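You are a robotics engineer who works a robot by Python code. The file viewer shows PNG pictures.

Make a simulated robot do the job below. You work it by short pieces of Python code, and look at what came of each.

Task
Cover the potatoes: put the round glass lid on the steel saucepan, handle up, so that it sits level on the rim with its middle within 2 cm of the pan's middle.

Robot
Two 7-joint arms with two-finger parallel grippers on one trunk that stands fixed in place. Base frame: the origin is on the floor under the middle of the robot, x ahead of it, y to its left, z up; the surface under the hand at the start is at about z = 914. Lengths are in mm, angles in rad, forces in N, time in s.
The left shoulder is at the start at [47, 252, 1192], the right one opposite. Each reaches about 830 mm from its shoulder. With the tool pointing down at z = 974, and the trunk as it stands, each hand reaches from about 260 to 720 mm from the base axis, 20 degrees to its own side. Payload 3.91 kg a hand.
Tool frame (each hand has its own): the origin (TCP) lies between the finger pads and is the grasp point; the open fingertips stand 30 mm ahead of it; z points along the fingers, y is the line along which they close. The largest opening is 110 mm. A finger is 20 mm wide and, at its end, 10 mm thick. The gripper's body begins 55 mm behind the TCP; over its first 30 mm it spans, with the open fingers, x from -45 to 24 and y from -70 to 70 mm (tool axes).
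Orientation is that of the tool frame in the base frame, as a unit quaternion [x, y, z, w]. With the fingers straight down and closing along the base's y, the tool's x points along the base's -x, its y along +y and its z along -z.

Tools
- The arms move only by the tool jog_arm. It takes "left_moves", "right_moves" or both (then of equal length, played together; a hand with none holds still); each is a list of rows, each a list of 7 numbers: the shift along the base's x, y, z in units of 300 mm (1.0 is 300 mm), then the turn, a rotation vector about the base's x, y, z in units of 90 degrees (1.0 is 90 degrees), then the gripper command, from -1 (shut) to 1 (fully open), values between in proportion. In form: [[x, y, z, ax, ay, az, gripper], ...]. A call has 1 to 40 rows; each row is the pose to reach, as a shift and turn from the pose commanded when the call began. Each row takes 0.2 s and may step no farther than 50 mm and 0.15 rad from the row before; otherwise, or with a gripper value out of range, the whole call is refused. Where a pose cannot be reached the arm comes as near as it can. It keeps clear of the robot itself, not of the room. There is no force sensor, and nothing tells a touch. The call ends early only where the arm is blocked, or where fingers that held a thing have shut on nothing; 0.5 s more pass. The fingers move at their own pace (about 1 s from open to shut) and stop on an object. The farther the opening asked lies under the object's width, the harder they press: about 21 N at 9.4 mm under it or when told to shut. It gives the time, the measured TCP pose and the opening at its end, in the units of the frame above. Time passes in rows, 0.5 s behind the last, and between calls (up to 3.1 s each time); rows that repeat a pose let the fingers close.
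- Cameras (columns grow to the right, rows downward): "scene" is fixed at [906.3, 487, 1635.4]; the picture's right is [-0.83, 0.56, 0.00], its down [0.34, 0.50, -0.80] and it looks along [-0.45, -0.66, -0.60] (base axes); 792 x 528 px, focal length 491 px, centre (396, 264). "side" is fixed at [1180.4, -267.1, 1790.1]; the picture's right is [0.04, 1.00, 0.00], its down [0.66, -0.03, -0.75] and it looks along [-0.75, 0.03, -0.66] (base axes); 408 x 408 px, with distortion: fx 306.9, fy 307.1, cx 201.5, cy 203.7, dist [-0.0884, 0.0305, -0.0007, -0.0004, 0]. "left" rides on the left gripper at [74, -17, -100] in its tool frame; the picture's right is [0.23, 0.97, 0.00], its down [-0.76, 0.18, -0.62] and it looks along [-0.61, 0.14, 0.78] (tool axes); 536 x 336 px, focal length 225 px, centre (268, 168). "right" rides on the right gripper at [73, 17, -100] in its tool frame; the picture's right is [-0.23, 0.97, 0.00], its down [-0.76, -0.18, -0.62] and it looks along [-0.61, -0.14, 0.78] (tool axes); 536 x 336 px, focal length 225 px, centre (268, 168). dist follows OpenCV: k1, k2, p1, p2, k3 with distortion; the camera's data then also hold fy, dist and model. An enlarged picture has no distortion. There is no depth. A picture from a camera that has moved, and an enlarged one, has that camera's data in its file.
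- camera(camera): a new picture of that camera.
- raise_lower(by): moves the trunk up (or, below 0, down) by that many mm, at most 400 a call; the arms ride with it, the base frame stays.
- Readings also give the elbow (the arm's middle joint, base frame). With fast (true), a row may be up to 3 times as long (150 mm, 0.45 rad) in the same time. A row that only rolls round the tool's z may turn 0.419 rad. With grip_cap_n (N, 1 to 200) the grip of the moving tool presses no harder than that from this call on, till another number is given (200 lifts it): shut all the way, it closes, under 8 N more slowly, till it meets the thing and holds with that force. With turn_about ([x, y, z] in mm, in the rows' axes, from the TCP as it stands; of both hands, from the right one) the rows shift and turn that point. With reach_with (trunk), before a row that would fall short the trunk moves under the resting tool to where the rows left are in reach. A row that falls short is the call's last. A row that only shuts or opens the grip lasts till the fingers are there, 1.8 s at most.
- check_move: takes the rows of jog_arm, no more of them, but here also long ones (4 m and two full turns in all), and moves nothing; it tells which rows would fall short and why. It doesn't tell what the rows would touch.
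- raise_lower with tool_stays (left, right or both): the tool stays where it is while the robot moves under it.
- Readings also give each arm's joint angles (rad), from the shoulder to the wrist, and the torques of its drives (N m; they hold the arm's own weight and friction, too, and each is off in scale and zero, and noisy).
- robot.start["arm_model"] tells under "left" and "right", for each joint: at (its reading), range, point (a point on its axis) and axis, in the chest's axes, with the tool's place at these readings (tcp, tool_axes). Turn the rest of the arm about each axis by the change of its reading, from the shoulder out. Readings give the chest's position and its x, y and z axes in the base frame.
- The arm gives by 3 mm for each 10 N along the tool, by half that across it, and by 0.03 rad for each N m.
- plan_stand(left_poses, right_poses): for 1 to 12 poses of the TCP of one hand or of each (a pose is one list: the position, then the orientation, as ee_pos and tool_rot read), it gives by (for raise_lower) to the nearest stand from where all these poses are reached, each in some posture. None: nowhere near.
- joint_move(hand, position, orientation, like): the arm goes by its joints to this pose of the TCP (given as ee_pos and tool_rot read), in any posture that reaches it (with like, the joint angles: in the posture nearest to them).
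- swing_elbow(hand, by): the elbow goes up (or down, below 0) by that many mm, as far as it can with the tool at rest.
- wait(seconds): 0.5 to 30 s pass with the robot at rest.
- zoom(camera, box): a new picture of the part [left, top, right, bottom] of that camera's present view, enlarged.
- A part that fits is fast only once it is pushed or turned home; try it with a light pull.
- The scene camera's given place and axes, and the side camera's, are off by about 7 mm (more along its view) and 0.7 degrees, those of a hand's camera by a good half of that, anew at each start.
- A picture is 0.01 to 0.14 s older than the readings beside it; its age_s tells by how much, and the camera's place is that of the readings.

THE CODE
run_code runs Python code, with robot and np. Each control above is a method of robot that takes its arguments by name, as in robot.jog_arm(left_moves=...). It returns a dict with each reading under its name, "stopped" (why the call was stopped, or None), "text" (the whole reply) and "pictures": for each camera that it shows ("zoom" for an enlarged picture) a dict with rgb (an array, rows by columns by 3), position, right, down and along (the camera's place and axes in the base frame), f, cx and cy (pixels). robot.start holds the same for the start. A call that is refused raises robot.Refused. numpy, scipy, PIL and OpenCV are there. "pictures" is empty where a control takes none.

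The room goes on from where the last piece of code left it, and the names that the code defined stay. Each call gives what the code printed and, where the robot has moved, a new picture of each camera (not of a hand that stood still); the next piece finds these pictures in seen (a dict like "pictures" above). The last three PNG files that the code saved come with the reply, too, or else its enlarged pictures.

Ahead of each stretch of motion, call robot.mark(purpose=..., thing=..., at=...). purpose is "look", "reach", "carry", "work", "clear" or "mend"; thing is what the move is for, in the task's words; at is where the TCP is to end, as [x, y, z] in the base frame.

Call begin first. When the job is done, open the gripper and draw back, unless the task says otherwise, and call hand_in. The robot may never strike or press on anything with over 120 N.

Request:
begin()

```text
The code runs in /workdir/runs/start0.
clock: 0.0
left_ee_pos: [297.4, -22.7, 1324.8]
left_tool_rot: [0.0, 1.0, -0.002, 0.001]
left_finger_gap: 110.3
left_joint angles: [2.763, 0.162, -1.478, 1.587, -0.733, 1.74, -1.599]
left_joint torques: [11.35, 3.76, 5.0, -4.08, 0.0, -0.12, 0.0]
left_elbow: [267.6, 277.0, 1439.8]
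right_ee_pos: [285.2, -324.4, 1335.5]
right_tool_rot: [0.001, 1.0, 0.0, 0.001]
right_finger_gap: 109.9
right_joint angles: [0.468, 2.283, 0.593, 1.925, -0.623, 1.826, -2.464]
right_joint torques: [4.04, 6.28, 4.02, -3.4, 0.02, -0.01, 0.02]
right_elbow: [46.1, -493.1, 1422.6]
trunk travel left (down, up): [-450.0, 64.0]
chest position: [29.1, 0.0, 1199.2]
chest axes: [[0.936, -0.0002, -0.3521], [0.0002, 1.0, 0.0], [0.3521, -0.0001, 0.936]]
at 0 s; pictures: scene, right, left, side
```

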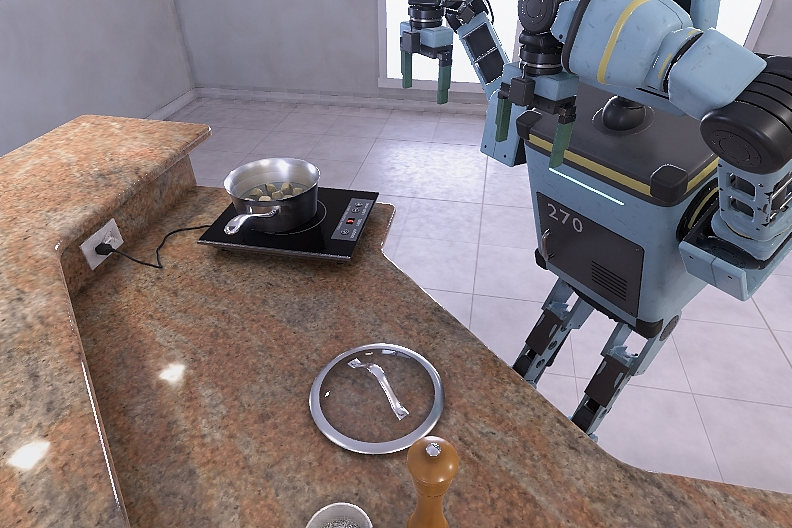

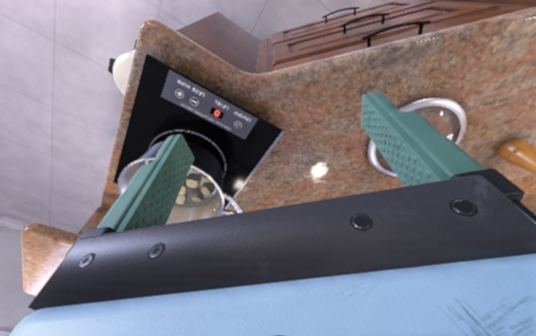

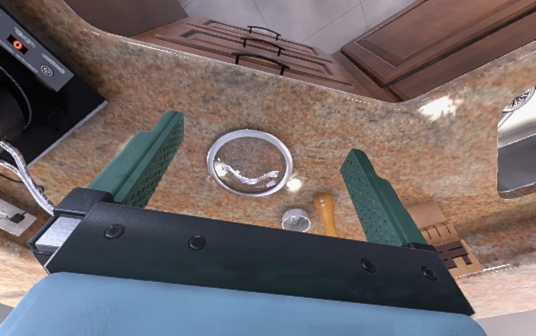

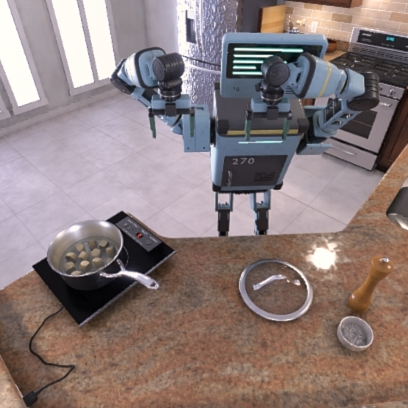

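```python
from PIL import Image
S=robot.start
print(S.keys())
for k,p in S['pictures'].items():
    print(k,{a:b for a,b in p.items() if a!='rgb'})
Z={}
def zm(name,cam,box):
    r=robot.zoom(camera=cam,box=box)
    p=r['pictures']['zoom']
    Z[name]=p
    Image.fromarray(p['rgb']).save(name+'.png')
    print(name,p['rgb'].shape,{a:b for a,b in p.items() if a!='rgb'})
    return p
zm('sc_lid','scene',[290,330,470,465]);zm('sc_pan','scene',[190,135,350,255]);zm('sd_lid','side',[228,243,324,339]);
print(S['arm_model'])
```

```text
dict_keys(['stopped', 'text', 'clock', 'left_ee_pos', 'left_tool_rot', 'left_finger_gap', 'left_joint angles', 'left_joint torques', 'left_elbow', 'right_ee_pos', 'right_tool_rot', 'right_finger_gap', 'right_joint angles', 'right_joint torques', 'right_elbow', 'trunk travel left (down, up)', 'chest position', 'chest axes', 'pictures', 'arm_model'])
scene {'position': array([ 906.3,  487. , 1635.4]), 'right': array([-0.8298,  0.558 ,  0.    ]), 'down': array([ 0.3362,  0.5   , -0.7981]), 'along': array([-0.4453, -0.6623, -0.6025]), 'f': 491.3, 'cx': 396.0, 'cy': 264.0, 'age_s': 0.092}
right {'position': array([ 212. , -306.6, 1436.9]), 'right': array([ 2.283e-01,  9.736e-01, -3.000e-04]), 'down': array([ 0.7609, -0.1782,  0.6239]), 'along': array([ 0.6074, -0.1427, -0.7815]), 'f': 225.0, 'cx': 268.0, 'cy': 168.0, 'age_s': 0.09}
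left {'position': array([ 224.1,  -39.8, 1425.1]), 'right': array([-0.2284,  0.9736, -0.0012]), 'down': array([0.7602, 0.1792, 0.6246]), 'along': array([ 0.6083,  0.1417, -0.781 ]), 'f': 225.0, 'cx': 268.0, 'cy': 168.0, 'age_s': 0.098}
side {'position': array([1180.4, -267.1, 1790.1]), 'right': array([0.0446, 0.999 , 0.    ]), 'down': array([ 0.6555, -0.0293, -0.7547]), 'along': array([-0.7539,  0.0337, -0.6561]), 'f': 306.9, 'cx': 201.5, 'cy': 203.7, 'fy': 307.1, 'dist': array([-0.0884,  0.0305, -0.0007, -0.0004,  0.    ]), 'model': 'radial', 'age_s': 0.108}
sc_lid (528, 792, 3) {'position': array([ 906.3,  487. , 1635.4]), 'right': array([-0.8298,  0.558 ,  0.    ]), 'down': array([ 0.3362,  0.5   , -0.7981]), 'along': array([-0.4453, -0.6623, -0.6025]), 'f': 1921.4, 'cx': 458.6, 'cy': -258.1, 'age_s': 0.092}
sc_pan (528, 792, 3) {'position': array([ 906.3,  487. , 1635.4]), 'right': array([-0.8298,  0.558 ,  0.    ]), 'down': array([ 0.3362,  0.5   , -0.7981]), 'along': array([-0.4453, -0.6623, -0.6025]), 'f': 2161.6, 'cx': 950.4, 'cy': 567.6, 'age_s': 0.092}
sd_lid (408, 408, 3) {'position': array([1180.4, -267.1, 1790.1]), 'right': array([0.0446, 0.999 , 0.    ]), 'down': array([ 0.6555, -0.0293, -0.7547]), 'along': array([-0.7539,  0.0337, -0.6561]), 'f': 1251.2, 'cx': -107.8, 'cy': -160.8, 'age_s': 0.108}
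{'left': {'at': [2.76268, 0.16179, -1.47777, 1.58703, -0.73374, 1.7394, -1.59942], 'range': [[-1.15192, 2.96706], [-0.40143, 2.56563], [-2.56563, 2.56563], [0.03491, 2.51327], [-2.86234, 2.86234], [-2.00713, 2.00713], [-3.00197, 3.00197]], 'point': [[20.0, 182.0, 0.0], [20.0, 252.0, 0.0], [56.5, 268.1, 91.5], [140.7, 276.1, 310.7], [148.4, 183.7, 354.8], [141.6, -22.1, 390.0], [161.0, -22.2, 338.5]], 'axis': [[0.0, -1.0, 0.0], [-0.9291, 0.0, 0.3699], [-0.3651, -0.1611, -0.9169], [0.9306, -0.0916, -0.3545], [0.0328, 0.9852, -0.1685], [0.9353, 0.0292, 0.3527], [-0.3529, 0.0013, 0.9357]], 'slides': [False, False, False, False, False, False, False], 'tcp': [208.6, -22.4, 212.2], 'tool_axes': [[-0.9357, -0.0005, -0.3529], [0.0, 1.0, -0.0014], [0.3529, -0.0013, -0.9357]]}, 'right': {'at': [0.4674, 2.28324, 0.59359, 1.9251, -0.62256, 1.82561, -2.46528], 'range': [[-1.15192, 2.96706], [-0.40143, 2.56563], [-2.56563, 2.56563], [0.03491, 2.51327], [-2.86234, 2.86234], [-2.00713, 2.00713], [-3.00197, 3.00197]], 'point': [[20.0, -182.0, 0.0], [20.0, -252.0, 0.0], [-9.4, -327.6, 58.3], [-61.5, -492.9, 216.8], [-3.4, -450.9, 290.4], [125.6, -324.4, 395.3], [145.0, -324.4, 343.8]], 'axis': [[0.0, -1.0, 0.0], [-0.8927, 0.0, -0.4506], [-0.2945, -0.7568, 0.5836], [-0.782, 0.5419, 0.308], [0.6174, 0.6055, 0.5022], [-0.5854, 0.7801, -0.2209], [0.353, 0.0, -0.9356]], 'slides': [False, False, False, False, False, False, False], 'tcp': [192.6, -324.4, 217.5], 'tool_axes': [[-0.9356, 0.0004, -0.353], [0.0004, 1.0, 0.0001], [0.353, 0.0, -0.9356]]}}
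at 0 s; pictures: sc_lid.png, sc_pan.png, sd_lid.png
```

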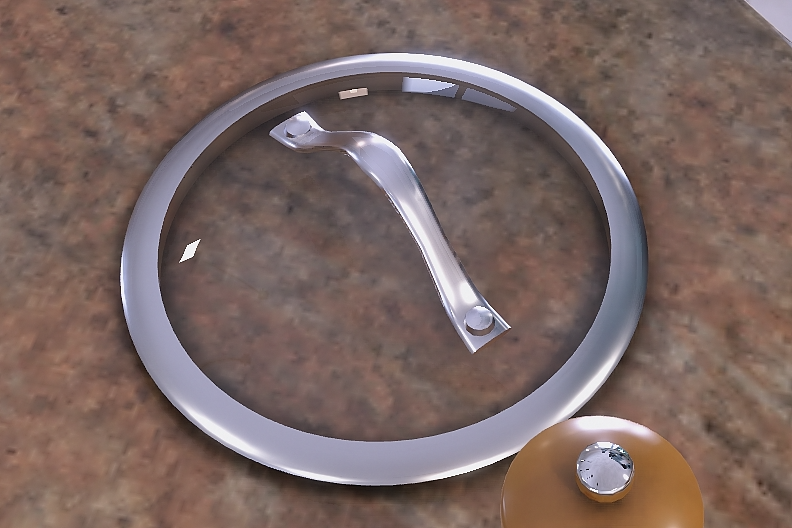

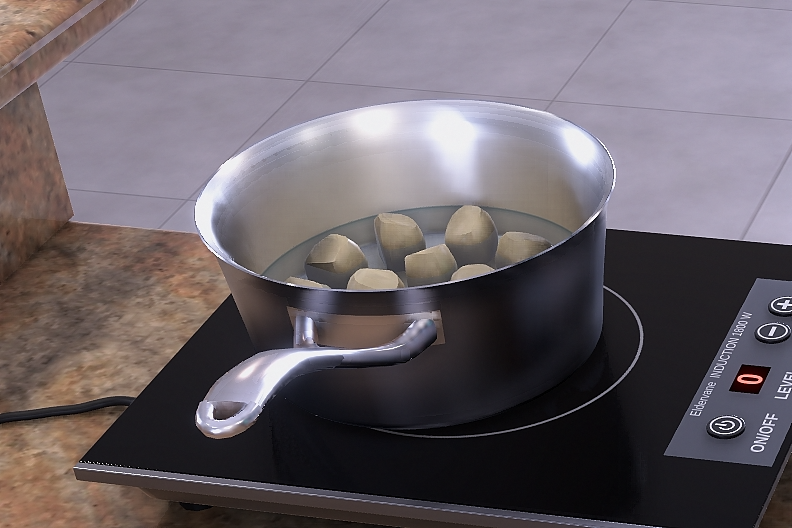

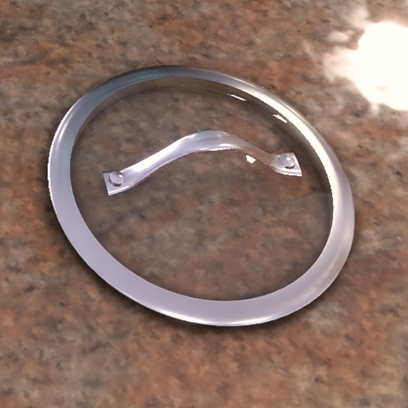

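```python
zm('sd_pan','side',[36,190,166,320]);zm('l_lid','left',[185,120,315,205]);zm('r_pan','right',[100,130,260,232]);
```

```text
sd_pan (408, 408, 3) {'position': array([1180.4, -267.1, 1790.1]), 'right': array([0.0446, 0.999 , 0.    ]), 'down': array([ 0.6555, -0.0293, -0.7547]), 'along': array([-0.7539,  0.0337, -0.6561]), 'f': 921.7, 'cx': 514.6, 'cy': 43.9, 'age_s': 0.108}
l_lid (336, 536, 3) {'position': array([ 224.1,  -39.8, 1425.1]), 'right': array([-0.2284,  0.9736, -0.0012]), 'down': array([0.7602, 0.1792, 0.6246]), 'along': array([ 0.6083,  0.1417, -0.781 ]), 'f': 889.5, 'cx': 339.2, 'cy': 189.7, 'age_s': 0.098}
r_pan (336, 536, 3) {'position': array([ 212. , -306.6, 1436.9]), 'right': array([ 2.283e-01,  9.736e-01, -3.000e-04]), 'down': array([ 0.7609, -0.1782,  0.6239]), 'along': array([ 0.6074, -0.1427, -0.7815]), 'f': 741.2, 'cx': 557.9, 'cy': 125.2, 'age_s': 0.09}
at 0 s; pictures: sd_pan.png, l_lid.png, r_pan.png
```

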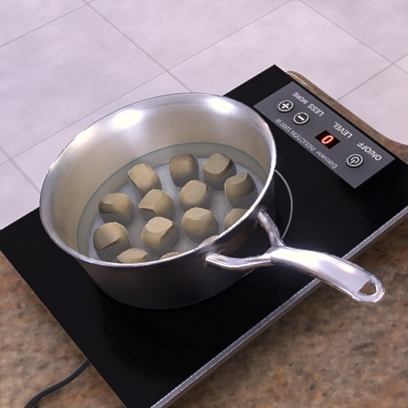

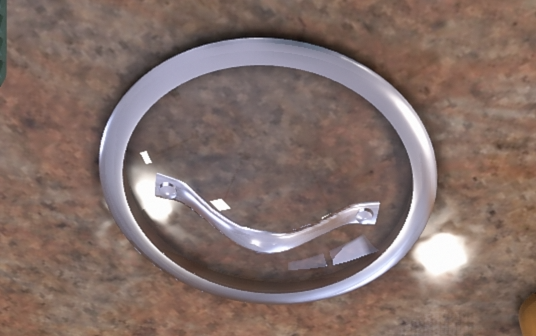

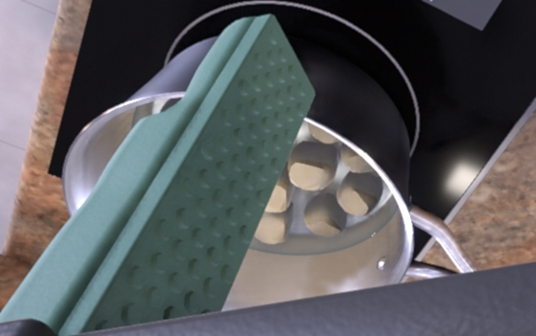

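```python
import cv2
from scipy.optimize import least_squares
def ray(p,u,v):
    d=np.array(p['along'])+np.array(p['right'])*(u-p['cx'])/p['f']+np.array(p['down'])*(v-p['cy'])/p['f']
    return np.array(p['position'],float),d/np.linalg.norm(d)
def proj(p,X):
    X=np.atleast_2d(X)-np.array(p['position'])
    z=X@np.array(p['along'])
    return np.stack([p['cx']+p['f']*(X@np.array(p['right']))/z,p['cy']+p['f']*(X@np.array(p['down']))/z],1)
def atz(p,u,v,z):
    o,d=ray(p,u,v); return o+d*(z-o[2])/d[2]
def tri(obs):
    A=np.zeros((3,3));b=np.zeros(3);R=[]
    for p,u,v in obs:
        o,d=ray(p,u,v);M=np.eye(3)-np.outer(d,d);A+=M;b+=M@o;R.append((o,M))
    X=np.linalg.solve(A,b)
    return X,[round(float(np.linalg.norm(M@(X-o))),1) for o,M in R]
np.set_printoptions(precision=1,suppress=True)
print('rivet A',tri([(Z['sc_lid'],298,127),(Z['sd_lid'],117,179),(Z['l_lid'],167,189)]))
print('rivet B',tri([(Z['sc_lid'],479,318),(Z['sd_lid'],288,161),(Z['l_lid'],366,214)]))
print('top',tri([(Z['sc_lid'],392,163),(Z['sd_lid'],207,138),(Z['l_lid'],268,243)]))
pts={'sc_lid':[(121,275),(400,53),(648,262),(370,485),(140,198),(200,123),(300,68),(500,73),(600,140),(620,355),(560,418),(250,462),(160,388)],
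'sd_lid':[(48,170),(165,65),(355,222),(235,325),(75,102),(270,92),(330,155),(320,295),(130,297),(72,240)],
'l_lid':[(99,165),(260,38),(437,180),(275,303),(140,85),(380,85),(400,258),(150,260)]}
def circfit(names,pts,x0):
    def res(x):
        r=[]
        for n in names:
            for u,v in pts[n]:
                P=atz(Z[n],u,v,x[2]); r.append(np.hypot(*(P[:2]-x[:2]))-x[3])
        return r
    s=least_squares(res,x0);return s.x,np.std(s.fun)
print(circfit(list(pts),pts,[520,60,925,100]))
for n in pts:
  for z in (914,925):
    P=np.array([atz(Z[n],u,v,z) for u,v in pts[n]])
    s=least_squares(lambda x:np.hypot(P[:,0]-x[0],P[:,1]-x[1])-x[2],[500,50,100]);print(n,z,s.x,np.std(s.fun))
pp={'sc_pan':[(195,215),(430,100),(616,175),(350,291),(240,153),(320,116),(520,105),(590,132),(590,222),(500,269),(430,285),(260,278),(215,255)],
'sd_pan':[(40,205),(190,93),(276,155),(125,267),(62,150),(120,108),(250,108),(255,208),(200,248),(65,250)],
'r_pan':[(62,175),(85,125),(150,95),(320,122),(380,172),(414,235),(405,275)]}
print(circfit(list(pp),pp,[520,-400,1050,100]))
for n in pp:
  for z in (1050,1070):
    P=np.array([atz(Z[n],u,v,z) for u,v in pp[n]])
    s=least_squares(lambda x:np.hypot(P[:,0]-x[0],P[:,1]-x[1])-x[2],[500,-400,100]);print(n,z,s.x,np.std(s.fun))
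```

```text
rivet A (array([624.9, -66.7, 944.5]), [2.1, 2.0, 1.9])
rivet B (array([615.1,  71.5, 945.8]), [1.6, 1.8, 1.0])
top (array([618.4,   3.8, 984.9]), [3.7, 3.9, 2.7])
(array([620.9,   3. , 926.7, 118.8]), np.float64(2.1397629218815104))
sc_lid 914 [617.3  -4.1 120.9] 0.9913302146989205
sc_lid 925 [621.7   3.4 119. ] 0.976214284061689
sd_lid 914 [609.7   6.6 120.8] 1.4256934890320014
sd_lid 925 [616.9   3.1 119.3] 1.407792988656023
l_lid 914 [632.1   2.  121.6] 1.6043886073959273
l_lid 925 [623.3   1.1 119. ] 1.5698586236718517
(array([ 537.5, -607.7, 1066.8,  117.3]), np.float64(3.9641618626936403))
sc_pan 1050 [ 531.2 -640.6  120.8] 1.0156893832669165
sc_pan 1070 [ 544.  -602.   116.6] 0.9809886868792212
sd_pan 1050 [ 518.4 -611.3  119.5] 0.5129143318334825
sd_pan 1070 [ 536.3 -602.   116.3] 0.4990536553888388
r_pan 1050 [-694539.5  540365.7  880752.6] 45.80457316187478
r_pan 1070 [-2268276.4  1765143.2  2874904.9] 43.4347816607485
at 0 s; pictures: none, as the robot has not moved
```

```python
from scipy.spatial.transform import Rotation as Rot
for z in (1050,1060,1070):
    P=np.array([atz(Z['r_pan'],u,v,z) for u,v in pp['r_pan']])
    s=least_squares(lambda x:np.hypot(P[:,0]-x[0],P[:,1]-x[1])-x[2],[540,-600,115]);print(z,s.x,np.std(s.fun))
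print('mill',tri([(S['pictures']['scene'],433,449),(S['pictures']['side'],390,262)]))
R0=Rot.from_quat([0,1,0,0])
def Ryaw(d): return Rot.from_euler('z',d,degrees=True)*R0
def pose(p,d): return list(map(float,p))+list(Ryaw(d).as_quat())
print(robot.plan_stand(right_poses=[pose([620,2,990],-86),pose([620,2,1170],-86),pose([540,-605,1170],-86),pose([540,-605,1130],-86)])['text'])
p0=np.array(S['right_ee_pos'])
def row(p,d,g,p0=p0,d0=0): return list((np.array(p)-p0)/300)+[0,0,(d-d0)/90,g]
print(robot.check_move(right_moves=[row([620,2,1080],-86,0),row([620,2,990],-86,0),row([620,2,1100],-86,0),row([600,-200,1180],-86,0),row([540,-605,1180],-86,0),row([540,-605,1130],-86,0)])['text'])
```

```text
1050 [ 554.6 -629.5  126.4] 0.9691281030254476
1060 [ 545.8 -621.2  123.1] 0.9440795606882725
1070 [ 536.9 -612.8  119.9] 0.9190310183510801
mill (array([ 696.7,  251. , 1144.2]), [2.2, 2.2])
by: None
right hand would fall short: row 1, 2, 3, 4, 5 (row 1: joint 2 at its end (1 is at the shoulder); short by 243.0 mm and 0.663 rad; another posture of the arm reaches the last pose; with reach_with the robot looks for a place from which the rows are in reach)
at 0 s; pictures: scene, side
```

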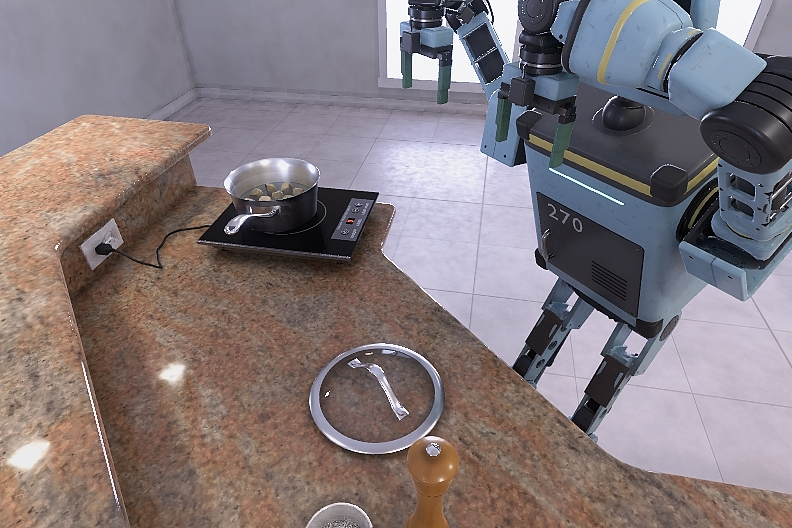

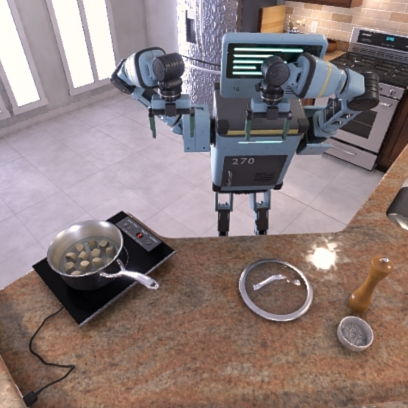

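```python
for d in (-86,94):
  for p in ([620,2,990],[620,2,1060],[620,2,1100],[540,-605,1130],[540,-605,1170],[540,-605,1200],[540,-300,1180]):
    print(d,p,robot.plan_stand(right_poses=[pose(p,d)])['text'])
M=S['arm_model']['right']
chP=np.array(S['chest position']);chA=np.array(S['chest axes'])
def fk(q,M=M,chP=chP,chA=chA,allp=False):
    R=np.eye(3);t=np.zeros(3);ps=[]
    for i in range(7):
        a=np.array(M['axis'][i]);a=a/np.linalg.norm(a);p=np.array(M['point'][i])
        ps.append(chP+chA.T@(R@p+t))
        Ri=Rot.from_rotvec(a*(q[i]-M['at'][i])).as_matrix()
        t=R@(p-Ri@p)+t;R=R@Ri
    P=chP+chA.T@(R@np.array(M['tcp'])+t);RR=chA.T@R@np.array(M['tool_axes']).T
    return (P,RR,ps) if allp else (P,RR)
q0=np.array(S['right_joint angles'])
np.set_printoptions(precision=2,suppress=True)
print(fk(q0,allp=True))
lo,hi=np.array(M['range']).T
def ik(p,R,qi,w=1.0,**k):
    def res(q):
        P,RR=fk(q,**k)
        return np.r_[P-p,300*Rot.from_matrix(RR@R.as_matrix().T).as_rotvec(),w*(q-qi)]
    s=least_squares(res,np.clip(qi,lo+.031,hi-.031),bounds=(lo+.03,hi-.03))
    return s.x,np.linalg.norm(s.fun[:6])
rng=np.random.default_rng(0)
for p in ([620,2,990],[620,2,1070],[540,-605,1130],[540,-605,1180]):
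    print(p)
    for i in range(6):
        qi=q0 if i==0 else rng.uniform(lo,hi)
        q,e=ik(np.array(p),Ryaw(-86),qi)
        print('  ',q,round(e,1),fk(q,allp=True)[2][3])
```

```text
-86 [620, 2, 990] by: -100.0
-86 [620, 2, 1060] by: None
-86 [620, 2, 1100] by: None
-86 [540, -605, 1130] by: None
-86 [540, -605, 1170] by: None
-86 [540, -605, 1200] by: None
-86 [540, -300, 1180] by: 0.0
94 [620, 2, 990] by: -100.0
94 [620, 2, 1060] by: None
94 [620, 2, 1100] by: None
94 [540, -605, 1130] by: None
94 [540, -605, 1170] by: None
94 [540, -605, 1200] by: None
94 [540, -300, 1180] by: 0.0
(array([ 285.85, -324.7 , 1335.01]), array([[-1.,  0.,  0.],
       [ 0.,  1., -0.],
       [-0., -0., -1.]]), [array([  47.78, -182.  , 1192.16]), array([  47.77, -252.  , 1192.16]), array([  40.73, -327.62, 1257.06]), array([  47.65, -492.97, 1423.71]), array([ 127.96, -451.04, 1472.18]), array([ 285.71, -324.66, 1525.02]), array([ 285.74, -324.67, 1469.98])])
[620, 2, 990]
   [-1.12  2.54  1.43  1.69 -1.54  1.19 -0.56] 168.6 [ 337.47 -417.2  1213.77]
   [ 2.16 -0.22 -2.41  0.64  2.45 -1.29  2.13] 0.0 [ 364.87 -159.82 1243.46]
   [ 1.6  -0.31 -0.41  0.64 -2.83  1.87 -1.12] 0.0 [ 353.21 -139.58 1116.32]
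   [ 1.94 -0.37  2.54  0.06 -2.47 -1.55  1.83] 36.8 [ 364.27 -147.2  1169.28]
   [-1.12  2.54  1.43  1.69  1.6  -1.19  2.58] 168.6 [ 337.47 -417.2  1213.77]
   [ 1.94 -0.37  2.54  0.06 -2.47 -1.55  1.83] 36.8 [ 364.27 -147.2  1169.28]
[620, 2, 1070]
   [-1.1   2.54  1.57  1.68 -1.5   1.33 -0.56] 167.9 [ 336.66 -416.96 1224.03]
   [-1.1   2.54  1.57  1.68 -1.5   1.33 -0.56] 167.9 [ 336.66 -416.96 1224.03]
   [ 1.91 -0.16 -1.12  0.59 -1.97  1.81 -0.94] 0.0 [ 372.1  -171.79 1199.77]
   [ 2.34 -0.37 -2.54  0.26 -2.83 -1.98 -2.97] 445.2 [ 336.78 -115.33 1289.5 ]
   [-1.1   2.54  1.57  1.68 -1.5   1.33 -0.56] 167.9 [ 336.66 -416.96 1224.06]
   [ 2.02 -0.37  0.39  0.06  2.83  1.73 -1.28] 31.7 [ 358.55 -141.82 1246.53]
[540, -605, 1130]
   [-0.55  2.37  0.33  0.73 -0.72  1.49 -2.01] 0.0 [ 259.66 -475.91 1321.21]
   [ 2.2   0.96 -1.6   0.73 -1.61  1.81 -1.87] 0.1 [ 256.17 -507.17 1248.22]
   [ 2.26  0.95 -1.76  0.73 -1.5   1.77 -1.87] 0.1 [ 254.16 -506.55 1257.68]
   [-0.92  2.54 -0.47  0.06 -2.83 -1.78  0.86] 20.4 [ 310.38 -452.74 1241.42]
   [ 2.94  0.37  2.54  1.43  2.83 -0.85  0.99] 151.4 [ 231.05 -389.05 1435.7 ]
   [ 2.15  0.59  0.57  0.06  2.43  1.84 -2.29] 19.2 [ 303.26 -450.86 1275.02]
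[540, -605, 1180]
   [-0.56  2.43  0.37  0.57 -0.72  1.64 -2.06] 0.0 [ 269.72 -462.27 1327.11]
   [ 2.29  0.56  1.9   0.06  1.02  1.85 -2.29] 8.8 [ 300.44 -453.99 1276.07]
   [ 2.94  0.35  2.54  1.3   2.83 -1.02  0.96] 152.4 [ 232.9  -381.11 1438.62]
   [-0.53  2.54 -0.05  0.57 -0.33  1.58 -2.17] 0.1 [ 279.13 -442.81 1339.65]
   [ 2.31  0.86 -1.69  0.57  1.55 -1.87  1.19] 0.0 [ 270.38 -485.85 1278.45]
   [ 2.34  0.86 -1.77  0.57 -1.53  1.86 -1.96] 0.0 [ 269.35 -485.43 1282.14]
at 0 s; pictures: scene, side
```

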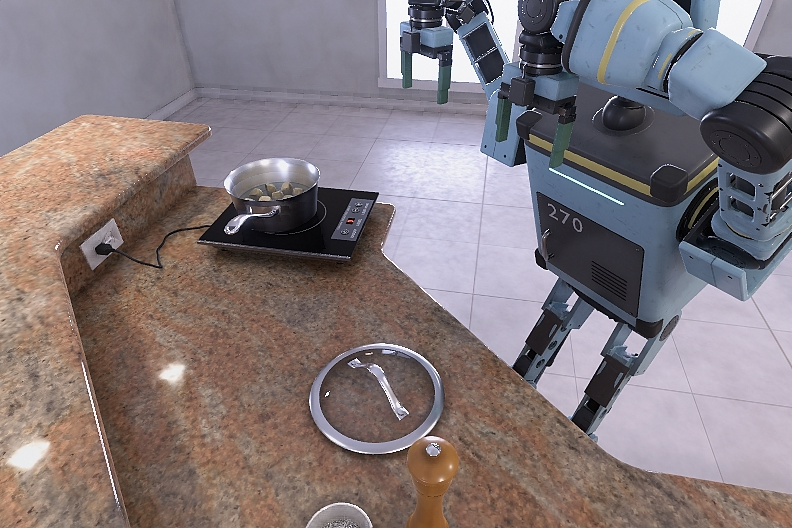

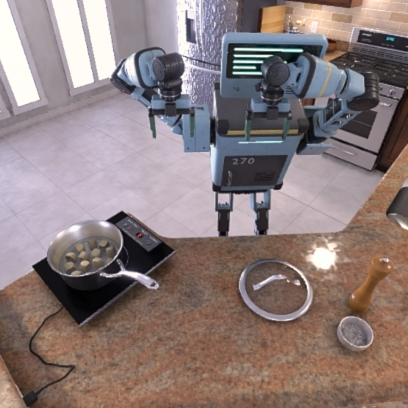

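```python
def Rg(d,t): # yaw d, lean t about closing axis (fingers point toward tool +x side)
    return Ryaw(d)*Rot.from_euler('y',t,degrees=True)
print(Rg(-86,20).as_matrix())
def pose2(p,d,t): return list(map(float,p))+list(map(float,Rg(d,t).as_quat()))
qn=np.array([1.91,-0.16,-1.12,0.59,-1.97,1.81,-0.94])
for t in (15,20,25):
    zt=Rg(-86,t).as_matrix()[:,2]
    G=np.array([620,2,988.])
    L=[(G,-86),(G-zt*80,-86),(G+[0,0,60],-86),([560,-250,1180],-120),([540,-605,1180],-160),([540,-605,1130],-160)]
    print(t,robot.plan_stand(right_poses=[pose2(p,d,t) for p,d in L])['text'],[robot.plan_stand(right_poses=[pose2(p,d,t)])['text'] for p,d in L])
    q=qn
    for p,d in L:
        q,e=ik(np.array(p),Rg(d,t),q);print('  ',p,d,q,round(e,1),fk(q,allp=True)[2][3])
t=20
zt=Rg(-86,t).as_matrix()[:,2]
q,e=ik(G-zt*80,Rg(-86,t),qn)
a=fk(q0)[0];b=fk(q)[0];u=(b-a)/np.linalg.norm(b-a)
for s in np.linspace(0,1,11):
    P,RR,ps=fk(q0+(q-q0)*s,allp=True);d=P-a
    print(round(s,1),P,RR[:,2],ps[3],round(np.linalg.norm(d-u*np.clip(d@u,0,np.linalg.norm(b-a)))))
```

```text
[[-0.07  1.   -0.02]
 [ 0.94  0.07  0.34]
 [ 0.34  0.   -0.94]]
15 by: None ['by: -100.0', 'by: 0.0', 'by: -100.0', 'by: 0.0', 'by: 0.0', 'by: 0.0']
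   [620.   2. 988.] -86 [ 1.68 -0.01 -1.03  0.82 -1.92  1.61 -0.92] 0.0 [ 374.16 -223.36 1126.31]
   [ 621.44  -18.66 1065.27] -86 [ 1.8   0.03 -0.98  0.84 -1.87  1.74 -0.9 ] 0.0 [ 380.41 -236.09 1164.22]
   [ 620.    2. 1048.] -86 [ 1.78 -0.02 -1.    0.81 -1.88  1.7  -0.89] 0.0 [ 378.77 -220.49 1158.52]
   [560, -250, 1180] -120 [ 1.82  0.64 -0.83  1.45 -1.68  1.98 -0.29] 0.0 [ 329.11 -432.03 1181.13]
   [540, -605, 1180] -160 [ 1.95  1.02 -0.86  0.89 -1.92  1.9  -0.55] 0.0 [ 241.27 -523.45 1215.74]
   [540, -605, 1130] -160 [ 1.8   1.08 -0.85  0.99 -1.85  1.8  -0.51] 0.0 [ 225.07 -535.26 1188.72]
20 by: 0.0 ['by: -100.0', 'by: -100.0', 'by: -100.0', 'by: 0.0', 'by: 0.0', 'by: 0.0']
   [620.   2. 988.] -86 [ 1.65  0.02 -0.99  0.85 -1.89  1.58 -0.93] 0.0 [ 372.87 -234.44 1116.75]
   [ 621.91  -25.29 1063.18] -86 [ 1.76  0.07 -0.94  0.9  -1.83  1.71 -0.9 ] 0.0 [ 379.55 -252.22 1152.08]
   [ 620.    2. 1048.] -86 [ 1.75  0.01 -0.96  0.85 -1.85  1.67 -0.9 ] 0.0 [ 378.49 -232.03 1148.45]
   [560, -250, 1180] -120 [ 1.74  0.63 -0.7   1.49 -1.72  1.96 -0.29] 0.0 [ 326.8  -433.35 1161.46]
   [540, -605, 1180] -160 [ 1.85  1.04 -0.7   0.96 -1.92  1.87 -0.54] 0.0 [ 232.91 -530.13 1199.4 ]
   [540, -605, 1130] -160 [ 1.68  1.1  -0.68  1.06 -1.85  1.77 -0.5 ] 0.0 [ 215.28 -540.57 1173.43]
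25 by: 0.0 ['by: -100.0', 'by: -100.0', 'by: -100.0', 'by: 0.0', 'by: 0.0', 'by: 0.0']
   [620.   2. 988.] -86 [ 1.62  0.05 -0.94  0.88 -1.85  1.55 -0.95] 0.0 [ 370.81 -243.96 1106.93]
   [ 622.36  -31.73 1060.5 ] -86 [ 1.72  0.11 -0.89  0.94 -1.8   1.68 -0.92] 0.0 [ 377.49 -266.31 1139.6 ]
   [ 620.    2. 1048.] -86 [ 1.71  0.04 -0.91  0.89 -1.82  1.64 -0.9 ] 0.0 [ 377.4  -242.14 1138.01]
   [560, -250, 1180] -120 [ 1.69  0.66 -0.65  1.53 -1.7   1.9  -0.29] 0.0 [ 320.19 -441.07 1150.6 ]
   [540, -605, 1180] -160 [ 1.76  1.08 -0.62  1.03 -1.88  1.82 -0.51] 0.0 [ 221.01 -537.75 1187.87]
   [540, -605, 1130] -160 [ 1.59  1.14 -0.6   1.12 -1.81  1.7  -0.49] 0.0 [ 201.94 -547.18 1164.19]
0.0 [ 285.85 -324.7  1335.01] [ 0. -0. -1.] [  47.65 -492.97 1423.71] 0
0.1 [ 307.76 -399.64 1332.06] [ 0.14  0.19 -0.97] [  34.66 -539.47 1362.09] 78
0.2 [ 333.2  -464.6  1301.88] [ 0.24  0.35 -0.9 ] [  39.95 -570.5  1293.04] 151
0.3 [ 369.01 -505.87 1249.9 ] [ 0.29  0.49 -0.82] [  64.3  -584.24 1224.16] 217
0.4 [ 417.36 -513.54 1187.39] [ 0.3   0.59 -0.75] [ 105.72 -579.83 1162.96] 268
0.5 [ 474.5  -483.79 1127.49] [ 0.25  0.67 -0.7 ] [ 159.71 -557.49 1115.8 ] 292
0.6 [ 532.05 -419.65 1080.79] [ 0.17  0.71 -0.68] [ 219.86 -518.49 1087.05] 281
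0.7 [ 580.37 -329.89 1052.68] [ 0.07  0.71 -0.71] [ 278.75 -465.1  1078.49] 238
0.8 [ 612.25 -226.58 1042.93] [-0.02  0.64 -0.77] [ 328.94 -400.37 1089.13] 170
0.9 [ 625.31 -121.92 1047.83] [-0.06  0.52 -0.85] [ 364.03 -327.97 1115.4 ] 87
1.0 [ 621.91  -25.29 1063.18] [-0.02  0.34 -0.94] [ 379.5  -251.92 1151.68] 0
at 0 s; pictures: scene, side
```

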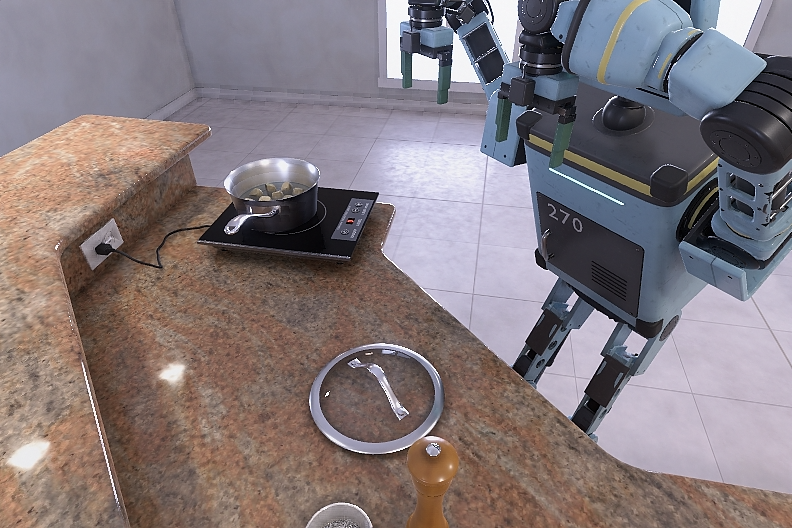

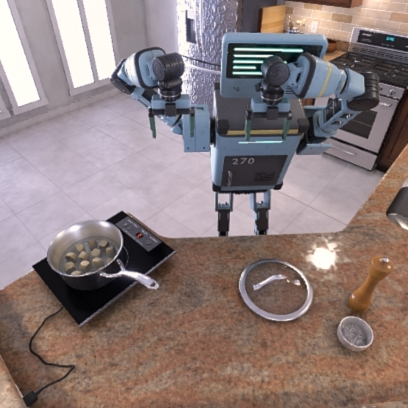

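```python
print('pan handle end',tri([(Z['sc_pan'],222,420),(Z['sd_pan'],371,290)]))
def pathinfo(qa,qb):
    a=fk(qa)[0];b=fk(qb)[0];Ln=np.linalg.norm(b-a);u=(b-a)/Ln;dm=0;zm_=1e9;l=0;pv=a
    for s in np.linspace(0,1,21):
        P=fk(qa+(qb-qa)*s)[0];d=P-a;l+=np.linalg.norm(P-pv);pv=P
        dm=max(dm,np.linalg.norm(d-u*np.clip(d@u,0,Ln)));zm_=min(zm_,P[2])
    return round(dm),round(zm_),round(l)
for p in ([480,-200,1220],[500,-280,1230],[540,-220,1200],[450,-300,1260],[540,-330,1220],[420,-230,1250],[530,-130,1200]):
  for qi in ([1.74,0.63,-0.7,1.49,-1.72,1.96,-0.9],[2.3,0.7,-1.4,1.49,-1.2,1.9,-0.9],[1.3,0.7,-0.2,1.6,-2,1.9,-0.9]):
    q,e=ik(np.array(p),Rg(-86,20),np.array(qi))
    print(p,q,round(e,1),fk(q,allp=True)[2][3],pathinfo(q0,q))
```

```text
pan handle end (array([ 720.19, -369.  , 1108.25]), [4.7, 4.7])
[480, -200, 1220] [ 1.9   0.67 -0.86  1.63 -1.32  1.98 -0.56] 0.0 [ 323.52 -440.53 1202.4 ] (172, 1197, 513)
[480, -200, 1220] [ 2.22  0.79 -1.36  1.63 -1.09  1.7  -0.67] 0.0 [ 289.81 -468.16 1272.03] (159, 1206, 489)
[480, -200, 1220] [ 1.9   0.67 -0.86  1.63 -1.32  1.98 -0.56] 0.0 [ 323.52 -440.53 1202.39] (172, 1197, 513)
[500, -280, 1230] [ 2.01  0.82 -1.    1.48 -1.26  1.98 -0.81] 0.0 [ 292.17 -477.13 1227.81] (174, 1207, 488)
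[500, -280, 1230] [ 2.23  0.88 -1.36  1.48 -1.11  1.82 -0.88] 0.0 [ 270.44 -489.23 1268.49] (167, 1207, 476)
[500, -280, 1230] [ 2.01  0.82 -1.    1.48 -1.26  1.98 -0.81] 0.0 [ 292.17 -477.13 1227.79] (174, 1207, 488)
[540, -220, 1200] [ 1.89  0.61 -0.89  1.38 -1.44  1.98 -0.79] 0.0 [ 334.22 -423.94 1200.54] (199, 1177, 582)
[540, -220, 1200] [ 2.17  0.71 -1.38  1.38 -1.16  1.72 -0.86] 0.0 [ 309.2  -447.75 1263.04] (183, 1182, 553)
[540, -220, 1200] [ 1.89  0.61 -0.89  1.38 -1.44  1.98 -0.79] 0.0 [ 334.22 -423.94 1200.54] (199, 1177, 582)
[450, -300, 1260] [ 2.13  0.95 -1.08  1.6  -1.1   1.98 -0.75] 0.0 [ 256.09 -506.93 1249.61] (155, 1233, 415)
[450, -300, 1260] [ 2.3   0.99 -1.33  1.6  -1.02  1.88 -0.81] 0.0 [ 239.01 -513.28 1274.91] (152, 1232, 412)
[450, -300, 1260] [ 2.13  0.95 -1.08  1.6  -1.1   1.98 -0.75] 0.0 [ 256.09 -506.93 1249.59] (155, 1233, 415)
[540, -330, 1220] [ 2.07  0.81 -1.12  1.24 -1.31  1.98 -1.05] 0.0 [ 292.48 -474.67 1239.28] (188, 1193, 529)
[540, -330, 1220] [ 2.22  0.84 -1.38  1.24 -1.17  1.87 -1.09] 0.0 [ 279.55 -481.18 1265.91] (182, 1190, 519)
[540, -330, 1220] [ 2.07  0.81 -1.12  1.24 -1.31  1.98 -1.05] 0.0 [ 292.48 -474.67 1239.27] (188, 1193, 529)
[420, -230, 1250] [ 1.98  0.82 -0.86  1.79 -1.13  1.98 -0.46] 0.0 [ 289.32 -480.92 1222.73] (141, 1227, 416)
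[420, -230, 1250] [ 2.31  0.93 -1.33  1.79 -0.98  1.75 -0.59] 0.0 [ 250.72 -502.43 1280.36] (136, 1232, 406)
[420, -230, 1250] [ 1.98  0.82 -0.86  1.79 -1.13  1.98 -0.46] 0.0 [ 289.32 -480.92 1222.72] (141, 1227, 416)
[530, -130, 1200] [ 1.86  0.42 -0.84  1.42 -1.53  1.98 -0.6 ] 0.0 [ 361.46 -367.23 1189.88] (209, 1169, 647)
[530, -130, 1200] [ 2.18  0.56 -1.38  1.42 -1.17  1.65 -0.68] 0.0 [ 334.82 -404.03 1270.75] (186, 1185, 602)
[530, -130, 1200] [ 1.86  0.42 -0.84  1.42 -1.53  1.98 -0.6 ] 0.0 [ 361.46 -367.23 1189.87] (209, 1169, 647)
at 0 s; pictures: none, as the robot has not moved
```

```python
W=np.array([500,-190,1210.])
q,e=ik(W,Rg(-86,20),np.array([2.2,0.73,-1.33,1.55,-1.12,1.69,-0.7]));print(q,e,pathinfo(q0,q))
robot.mark(purpose='reach',thing='glass lid',at=[620,2,988])
r=robot.joint_move(hand='right',position=list(map(float,W)),orientation=list(map(float,Rg(-86,20).as_quat())),like=list(map(float,q)))
print(r['text'])
cp,cR=W.copy(),Rg(-86,20)
def mk(p,R,g): return [float(x) for x in np.r_[(np.array(p)-cp)/300,(R*cR.inv()).as_rotvec()/(np.pi/2),g]]
zt=Rg(-86,20).as_matrix()[:,2]
print(robot.check_move(right_moves=[mk(G-zt*70,cR,0),mk(G,cR,0),mk(G+[0,0,60],cR,0),mk([560,-150,1200],Rg(-105,20),0),mk([540,-400,1210],Rg(-135,20),0),mk([540,-605,1180],Rg(-160,20),0),mk([540,-605,1130],Rg(-160,20),0)])['text'])
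```

```text
[ 2.19  0.74 -1.35  1.56 -1.13  1.7  -0.69] 0.0001011034642062753 (168, 1196, 520)
clock: 5.1
left_ee_pos: [297.4, -22.7, 1325.1]
left_tool_rot: [0.0, 1.0, -0.002, 0.001]
left_finger_gap: 110.3
left_joint angles: [2.763, 0.162, -1.478, 1.587, -0.733, 1.74, -1.6]
left_joint torques: [10.77, 3.51, 4.86, -3.92, -0.02, -0.22, 0.0]
left_elbow: [268.5, 277.6, 1444.2]
right_ee_pos: [499.7, -189.0, 1209.6]
right_tool_rot: [0.673, 0.719, 0.12, -0.128]
right_finger_gap: 109.9
right_joint angles: [2.152, 0.73, -1.297, 1.559, -1.155, 1.726, -0.681]
right_joint torques: [12.75, -0.24, 6.82, -0.27, 0.24, -0.3, -0.04]
right_elbow: [307.2, -454.3, 1258.9]
trunk travel left (down, up): [-450.0, 64.0]
chest position: [29.2, -0.1, 1199.3]
chest axes: [[0.936, 0.0001, -0.352], [0.0, 1.0, 0.0001], [0.352, -0.0001, 0.936]]
every row is in reach
at 5 s; pictures: scene, right, side
```

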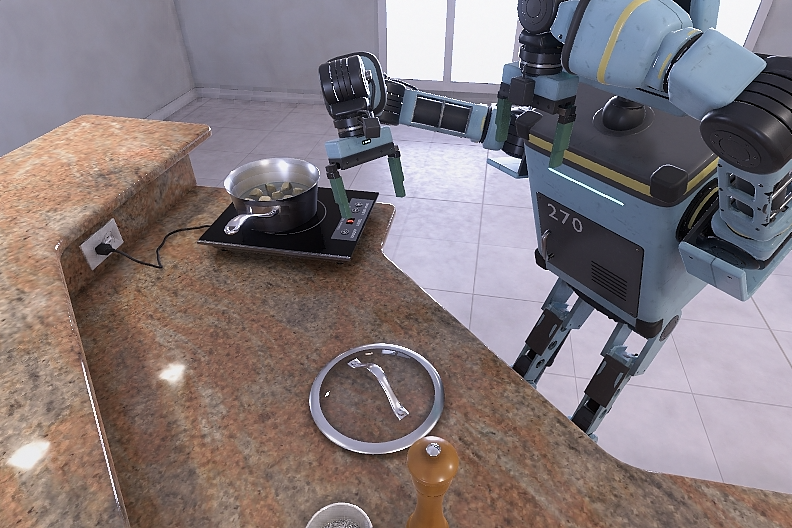

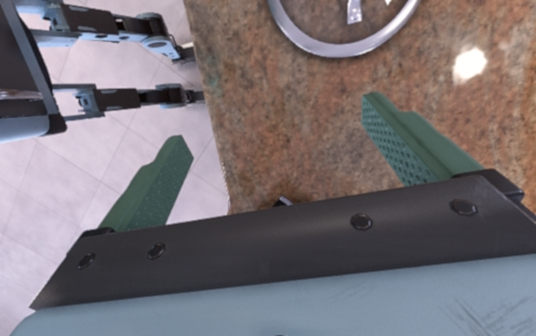

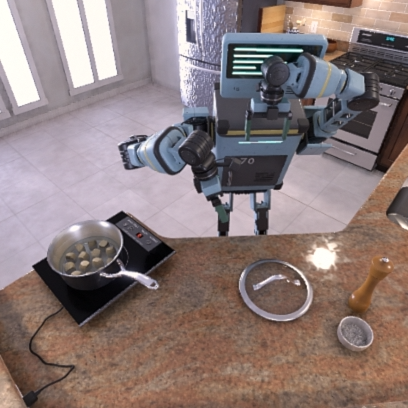

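```python
from scipy.interpolate import CubicSpline
def zq(name,cam,box):
    r=robot.zoom(camera=cam,box=box);p=r['pictures']['zoom'];Z[name]=p;return p
def sv(name): Image.fromarray(Z[name]['rgb']).save(name+'.png')
Z['r_w']=seen['right'];rW=r
zq('sc_w','scene',[310,140,430,230]);zq('sd_w','side',[180,170,250,240])
def line(p,R,g0,g1,n):
    rv=(R*cR.inv()).as_rotvec();rows=[]
    for i in range(1,n+1):
        s=i/n;s=0.5-0.5*np.cos(np.pi*s)
        rows.append(mk(cp+(np.array(p)-cp)*s,Rot.from_rotvec(rv*s)*cR,g0+(g1-g0)*s))
    return rows
def show(r):
    for k in ('stopped','clock','right_ee_pos','right_tool_rot','right_finger_gap','right_joint angles','right_joint torques','right_elbow','chest position'): print(k,list(r[k]) if hasattr(r[k],'__len__') and not isinstance(r[k],str) else r[k])
P1=G-zt*60
r=robot.jog_arm(right_moves=line(P1,cR,1,0.1,11));cp=P1.copy();print(r['text']);r1=r
Z['r1']=robot.camera(camera='right')['pictures']['right']
Image.fromarray(Z['r1']['rgb']).resize((1072,672),Image.LANCZOS).save('r1.png')
zq('sc1','scene',[260,270,500,460]);sv('sc1');zq('sd1','side',[220,215,330,325]);sv('sd1')
```

```text
clock: 7.6
left_ee_pos: [297.5, -22.7, 1324.8]
left_tool_rot: [0.0, 1.0, -0.002, 0.001]
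left_finger_gap: 110.3
left_joint angles: [2.763, 0.162, -1.478, 1.587, -0.733, 1.74, -1.599]
left_joint torques: [11.02, 4.16, 4.98, -4.04, 0.0, -0.15, 0.0]
left_elbow: [268.5, 277.6, 1444.2]
right_ee_pos: [621.6, -18.3, 1045.0]
right_tool_rot: [0.674, 0.719, 0.116, -0.125]
right_finger_gap: 60.9
right_joint angles: [1.925, 0.14, -1.431, 0.892, -1.396, 1.457, -0.892]
right_joint torques: [16.38, 0.63, 5.47, 0.84, 0.19, -0.26, 0.07]
right_elbow: [382.5, -268.2, 1195.7]
right joints allow a turn about the tool's z of: [4.014, -2.094]
trunk travel left (down, up): [-450.0, 64.0]
chest position: [29.2, 0.0, 1199.3]
chest axes: [[0.936, 0.0, -0.352], [0.0, 1.0, 0.0], [0.352, 0.0, 0.936]]
at 8 s; pictures: scene, right, side, r1.png, sc1.png, sd1.png
```

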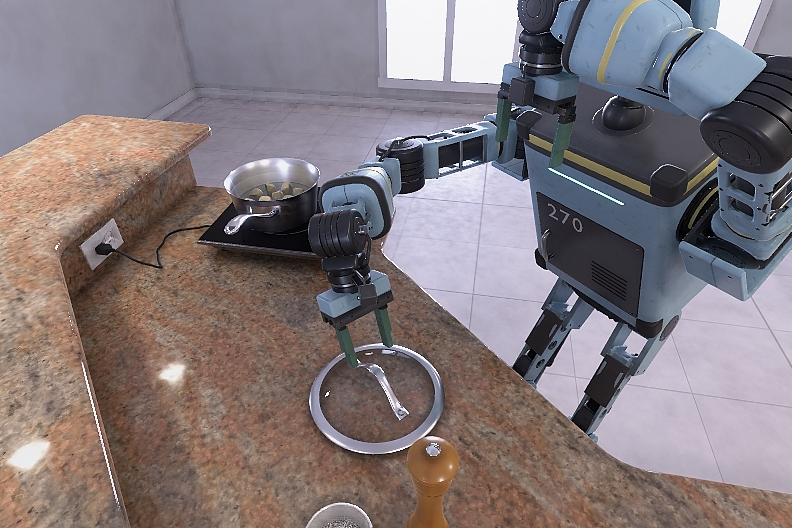

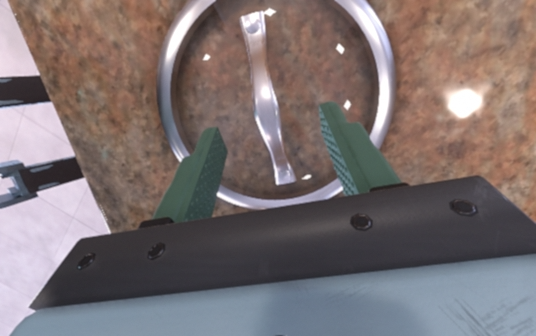

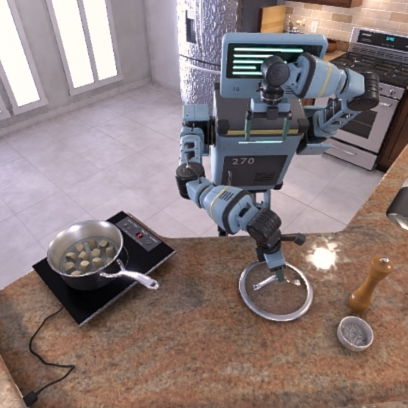

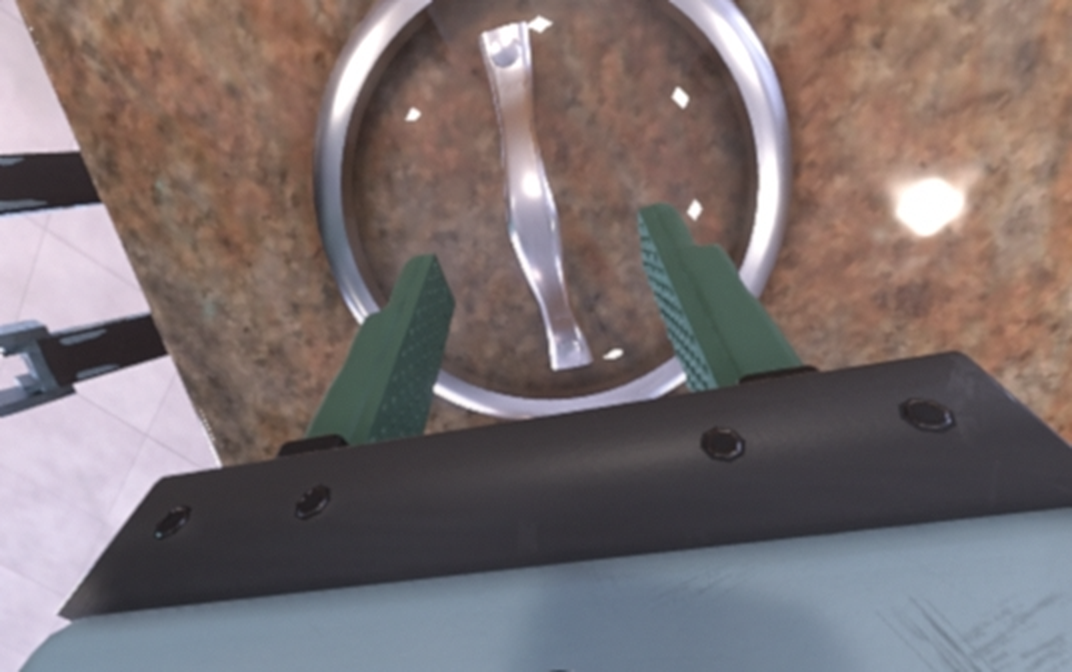

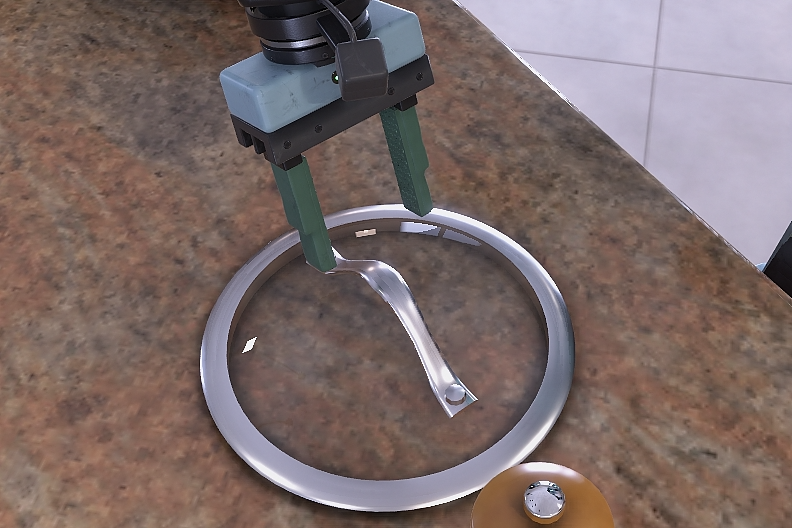

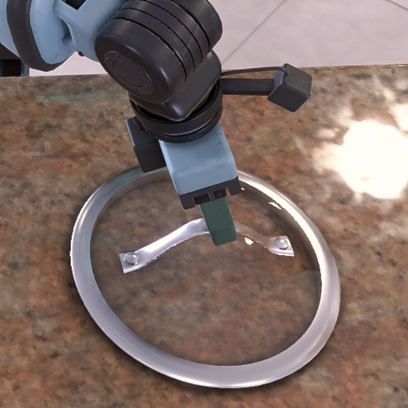

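```python
def tips(r):
    R=Rot.from_quat(r['right_tool_rot']);g=r['right_finger_gap']/2
    return np.array(r['right_ee_pos'])+R.apply([[sx*10,sy*(g+o),30] for sy in(1,-1) for sx,o in((1,0),(1,10),(-1,10),(-1,0))])
def ov(name,Xs,sc=1,out=None):
    p=Z[name];im=cv2.resize(p['rgb'],None,fx=sc,fy=sc,interpolation=cv2.INTER_CUBIC)
    for X,c in Xs:
        for u,v in proj(p,X): cv2.circle(im,(int(round(u*sc)),int(round(v*sc))),2,c,-1)
    Image.fromarray(im).save((out or name+'_ov')+'.png')
p=Z['r1']
A=tri([(Z['sc_lid'],298,127),(Z['sd_lid'],117,179),(Z['l_lid'],167,189),(p,569/2,352/2)]);B=tri([(Z['sc_lid'],479,318),(Z['sd_lid'],288,161),(Z['l_lid'],366,214),(p,504/2,48/2)])
print(A,B)
print(atz(p,569/2,352/2,945),atz(p,504/2,48/2,945),atz(p,534/2,215/2,985))
pts['r1']=[(u/2,v/2) for u,v in [(315,170),(330,80),(374,0),(326,265),(350,312),(440,395),(540,418),(630,406),(680,385),(765,288),(791,175),(776,75),(732,0)]]
print(circfit(['sc_lid','sd_lid','l_lid','r1'],pts,[620,0,925,119]))
for z in (922,926,930):
    P=np.array([atz(p,u,v,z) for u,v in pts['r1']])
    s=least_squares(lambda x:np.hypot(P[:,0]-x[0],P[:,1]-x[1])-x[2],[620,0,119]);print(z,s.x,np.std(s.fun))
print('width',np.linalg.norm(atz(p,509/2,222/2,982)-atz(p,558/2,216/2,982)))
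zq('sc1b','scene',[320,290,440,380]);zq('sd1b','side',[245,245,315,315])
for n,sc in (('r1',2),('sc1b',1),('sd1b',2)): ov(n,[(tips(r1),(255,0,0))],sc);print(n,proj(Z[n],tips(r1))*sc)
```

```text
(array([624.48, -66.99, 944.63]), [2.6, 1.8, 1.7, 1.2]) (array([614.61,  71.96, 946.03]), [2.2, 1.1, 1.4, 1.7])
[623.62 -67.71 945.  ] [613.31  73.47 945.  ] [619.39   6.01 985.  ]
(array([620.15,   2.88, 927.49, 119.38]), np.float64(2.400029292462001))
922 [618.25   2.2  123.82] 1.2742978509769451
926 [618.54   2.45 121.78] 1.2533131189723798
930 [618.83   2.7  119.74] 1.232328386967813
width 19.626754365902087
r1 [[626.13 218.49]
 [658.92 211.58]
 [662.36 267.52]
 [632.18 273.36]
 [439.74 257.76]
 [411.15 263.78]
 [433.05 311.9 ]
 [459.65 306.75]]
sc1b [[282.66 431.89]
 [252.88 448.74]
 [216.93 424.17]
 [246.35 407.79]
 [456.54 333.5 ]
 [483.92 318.01]
 [445.31 297.  ]
 [418.22 312.09]]
sd1b [[439.22 388.27]
 [451.07 420.2 ]
 [377.04 441.76]
 [365.84 409.75]
 [371.07 204.59]
 [360.49 176.08]
 [291.36 197.01]
 [301.37 225.6 ]]
at 8 s; pictures: r1_ov.png, sc1b_ov.png, sd1b_ov.png
```

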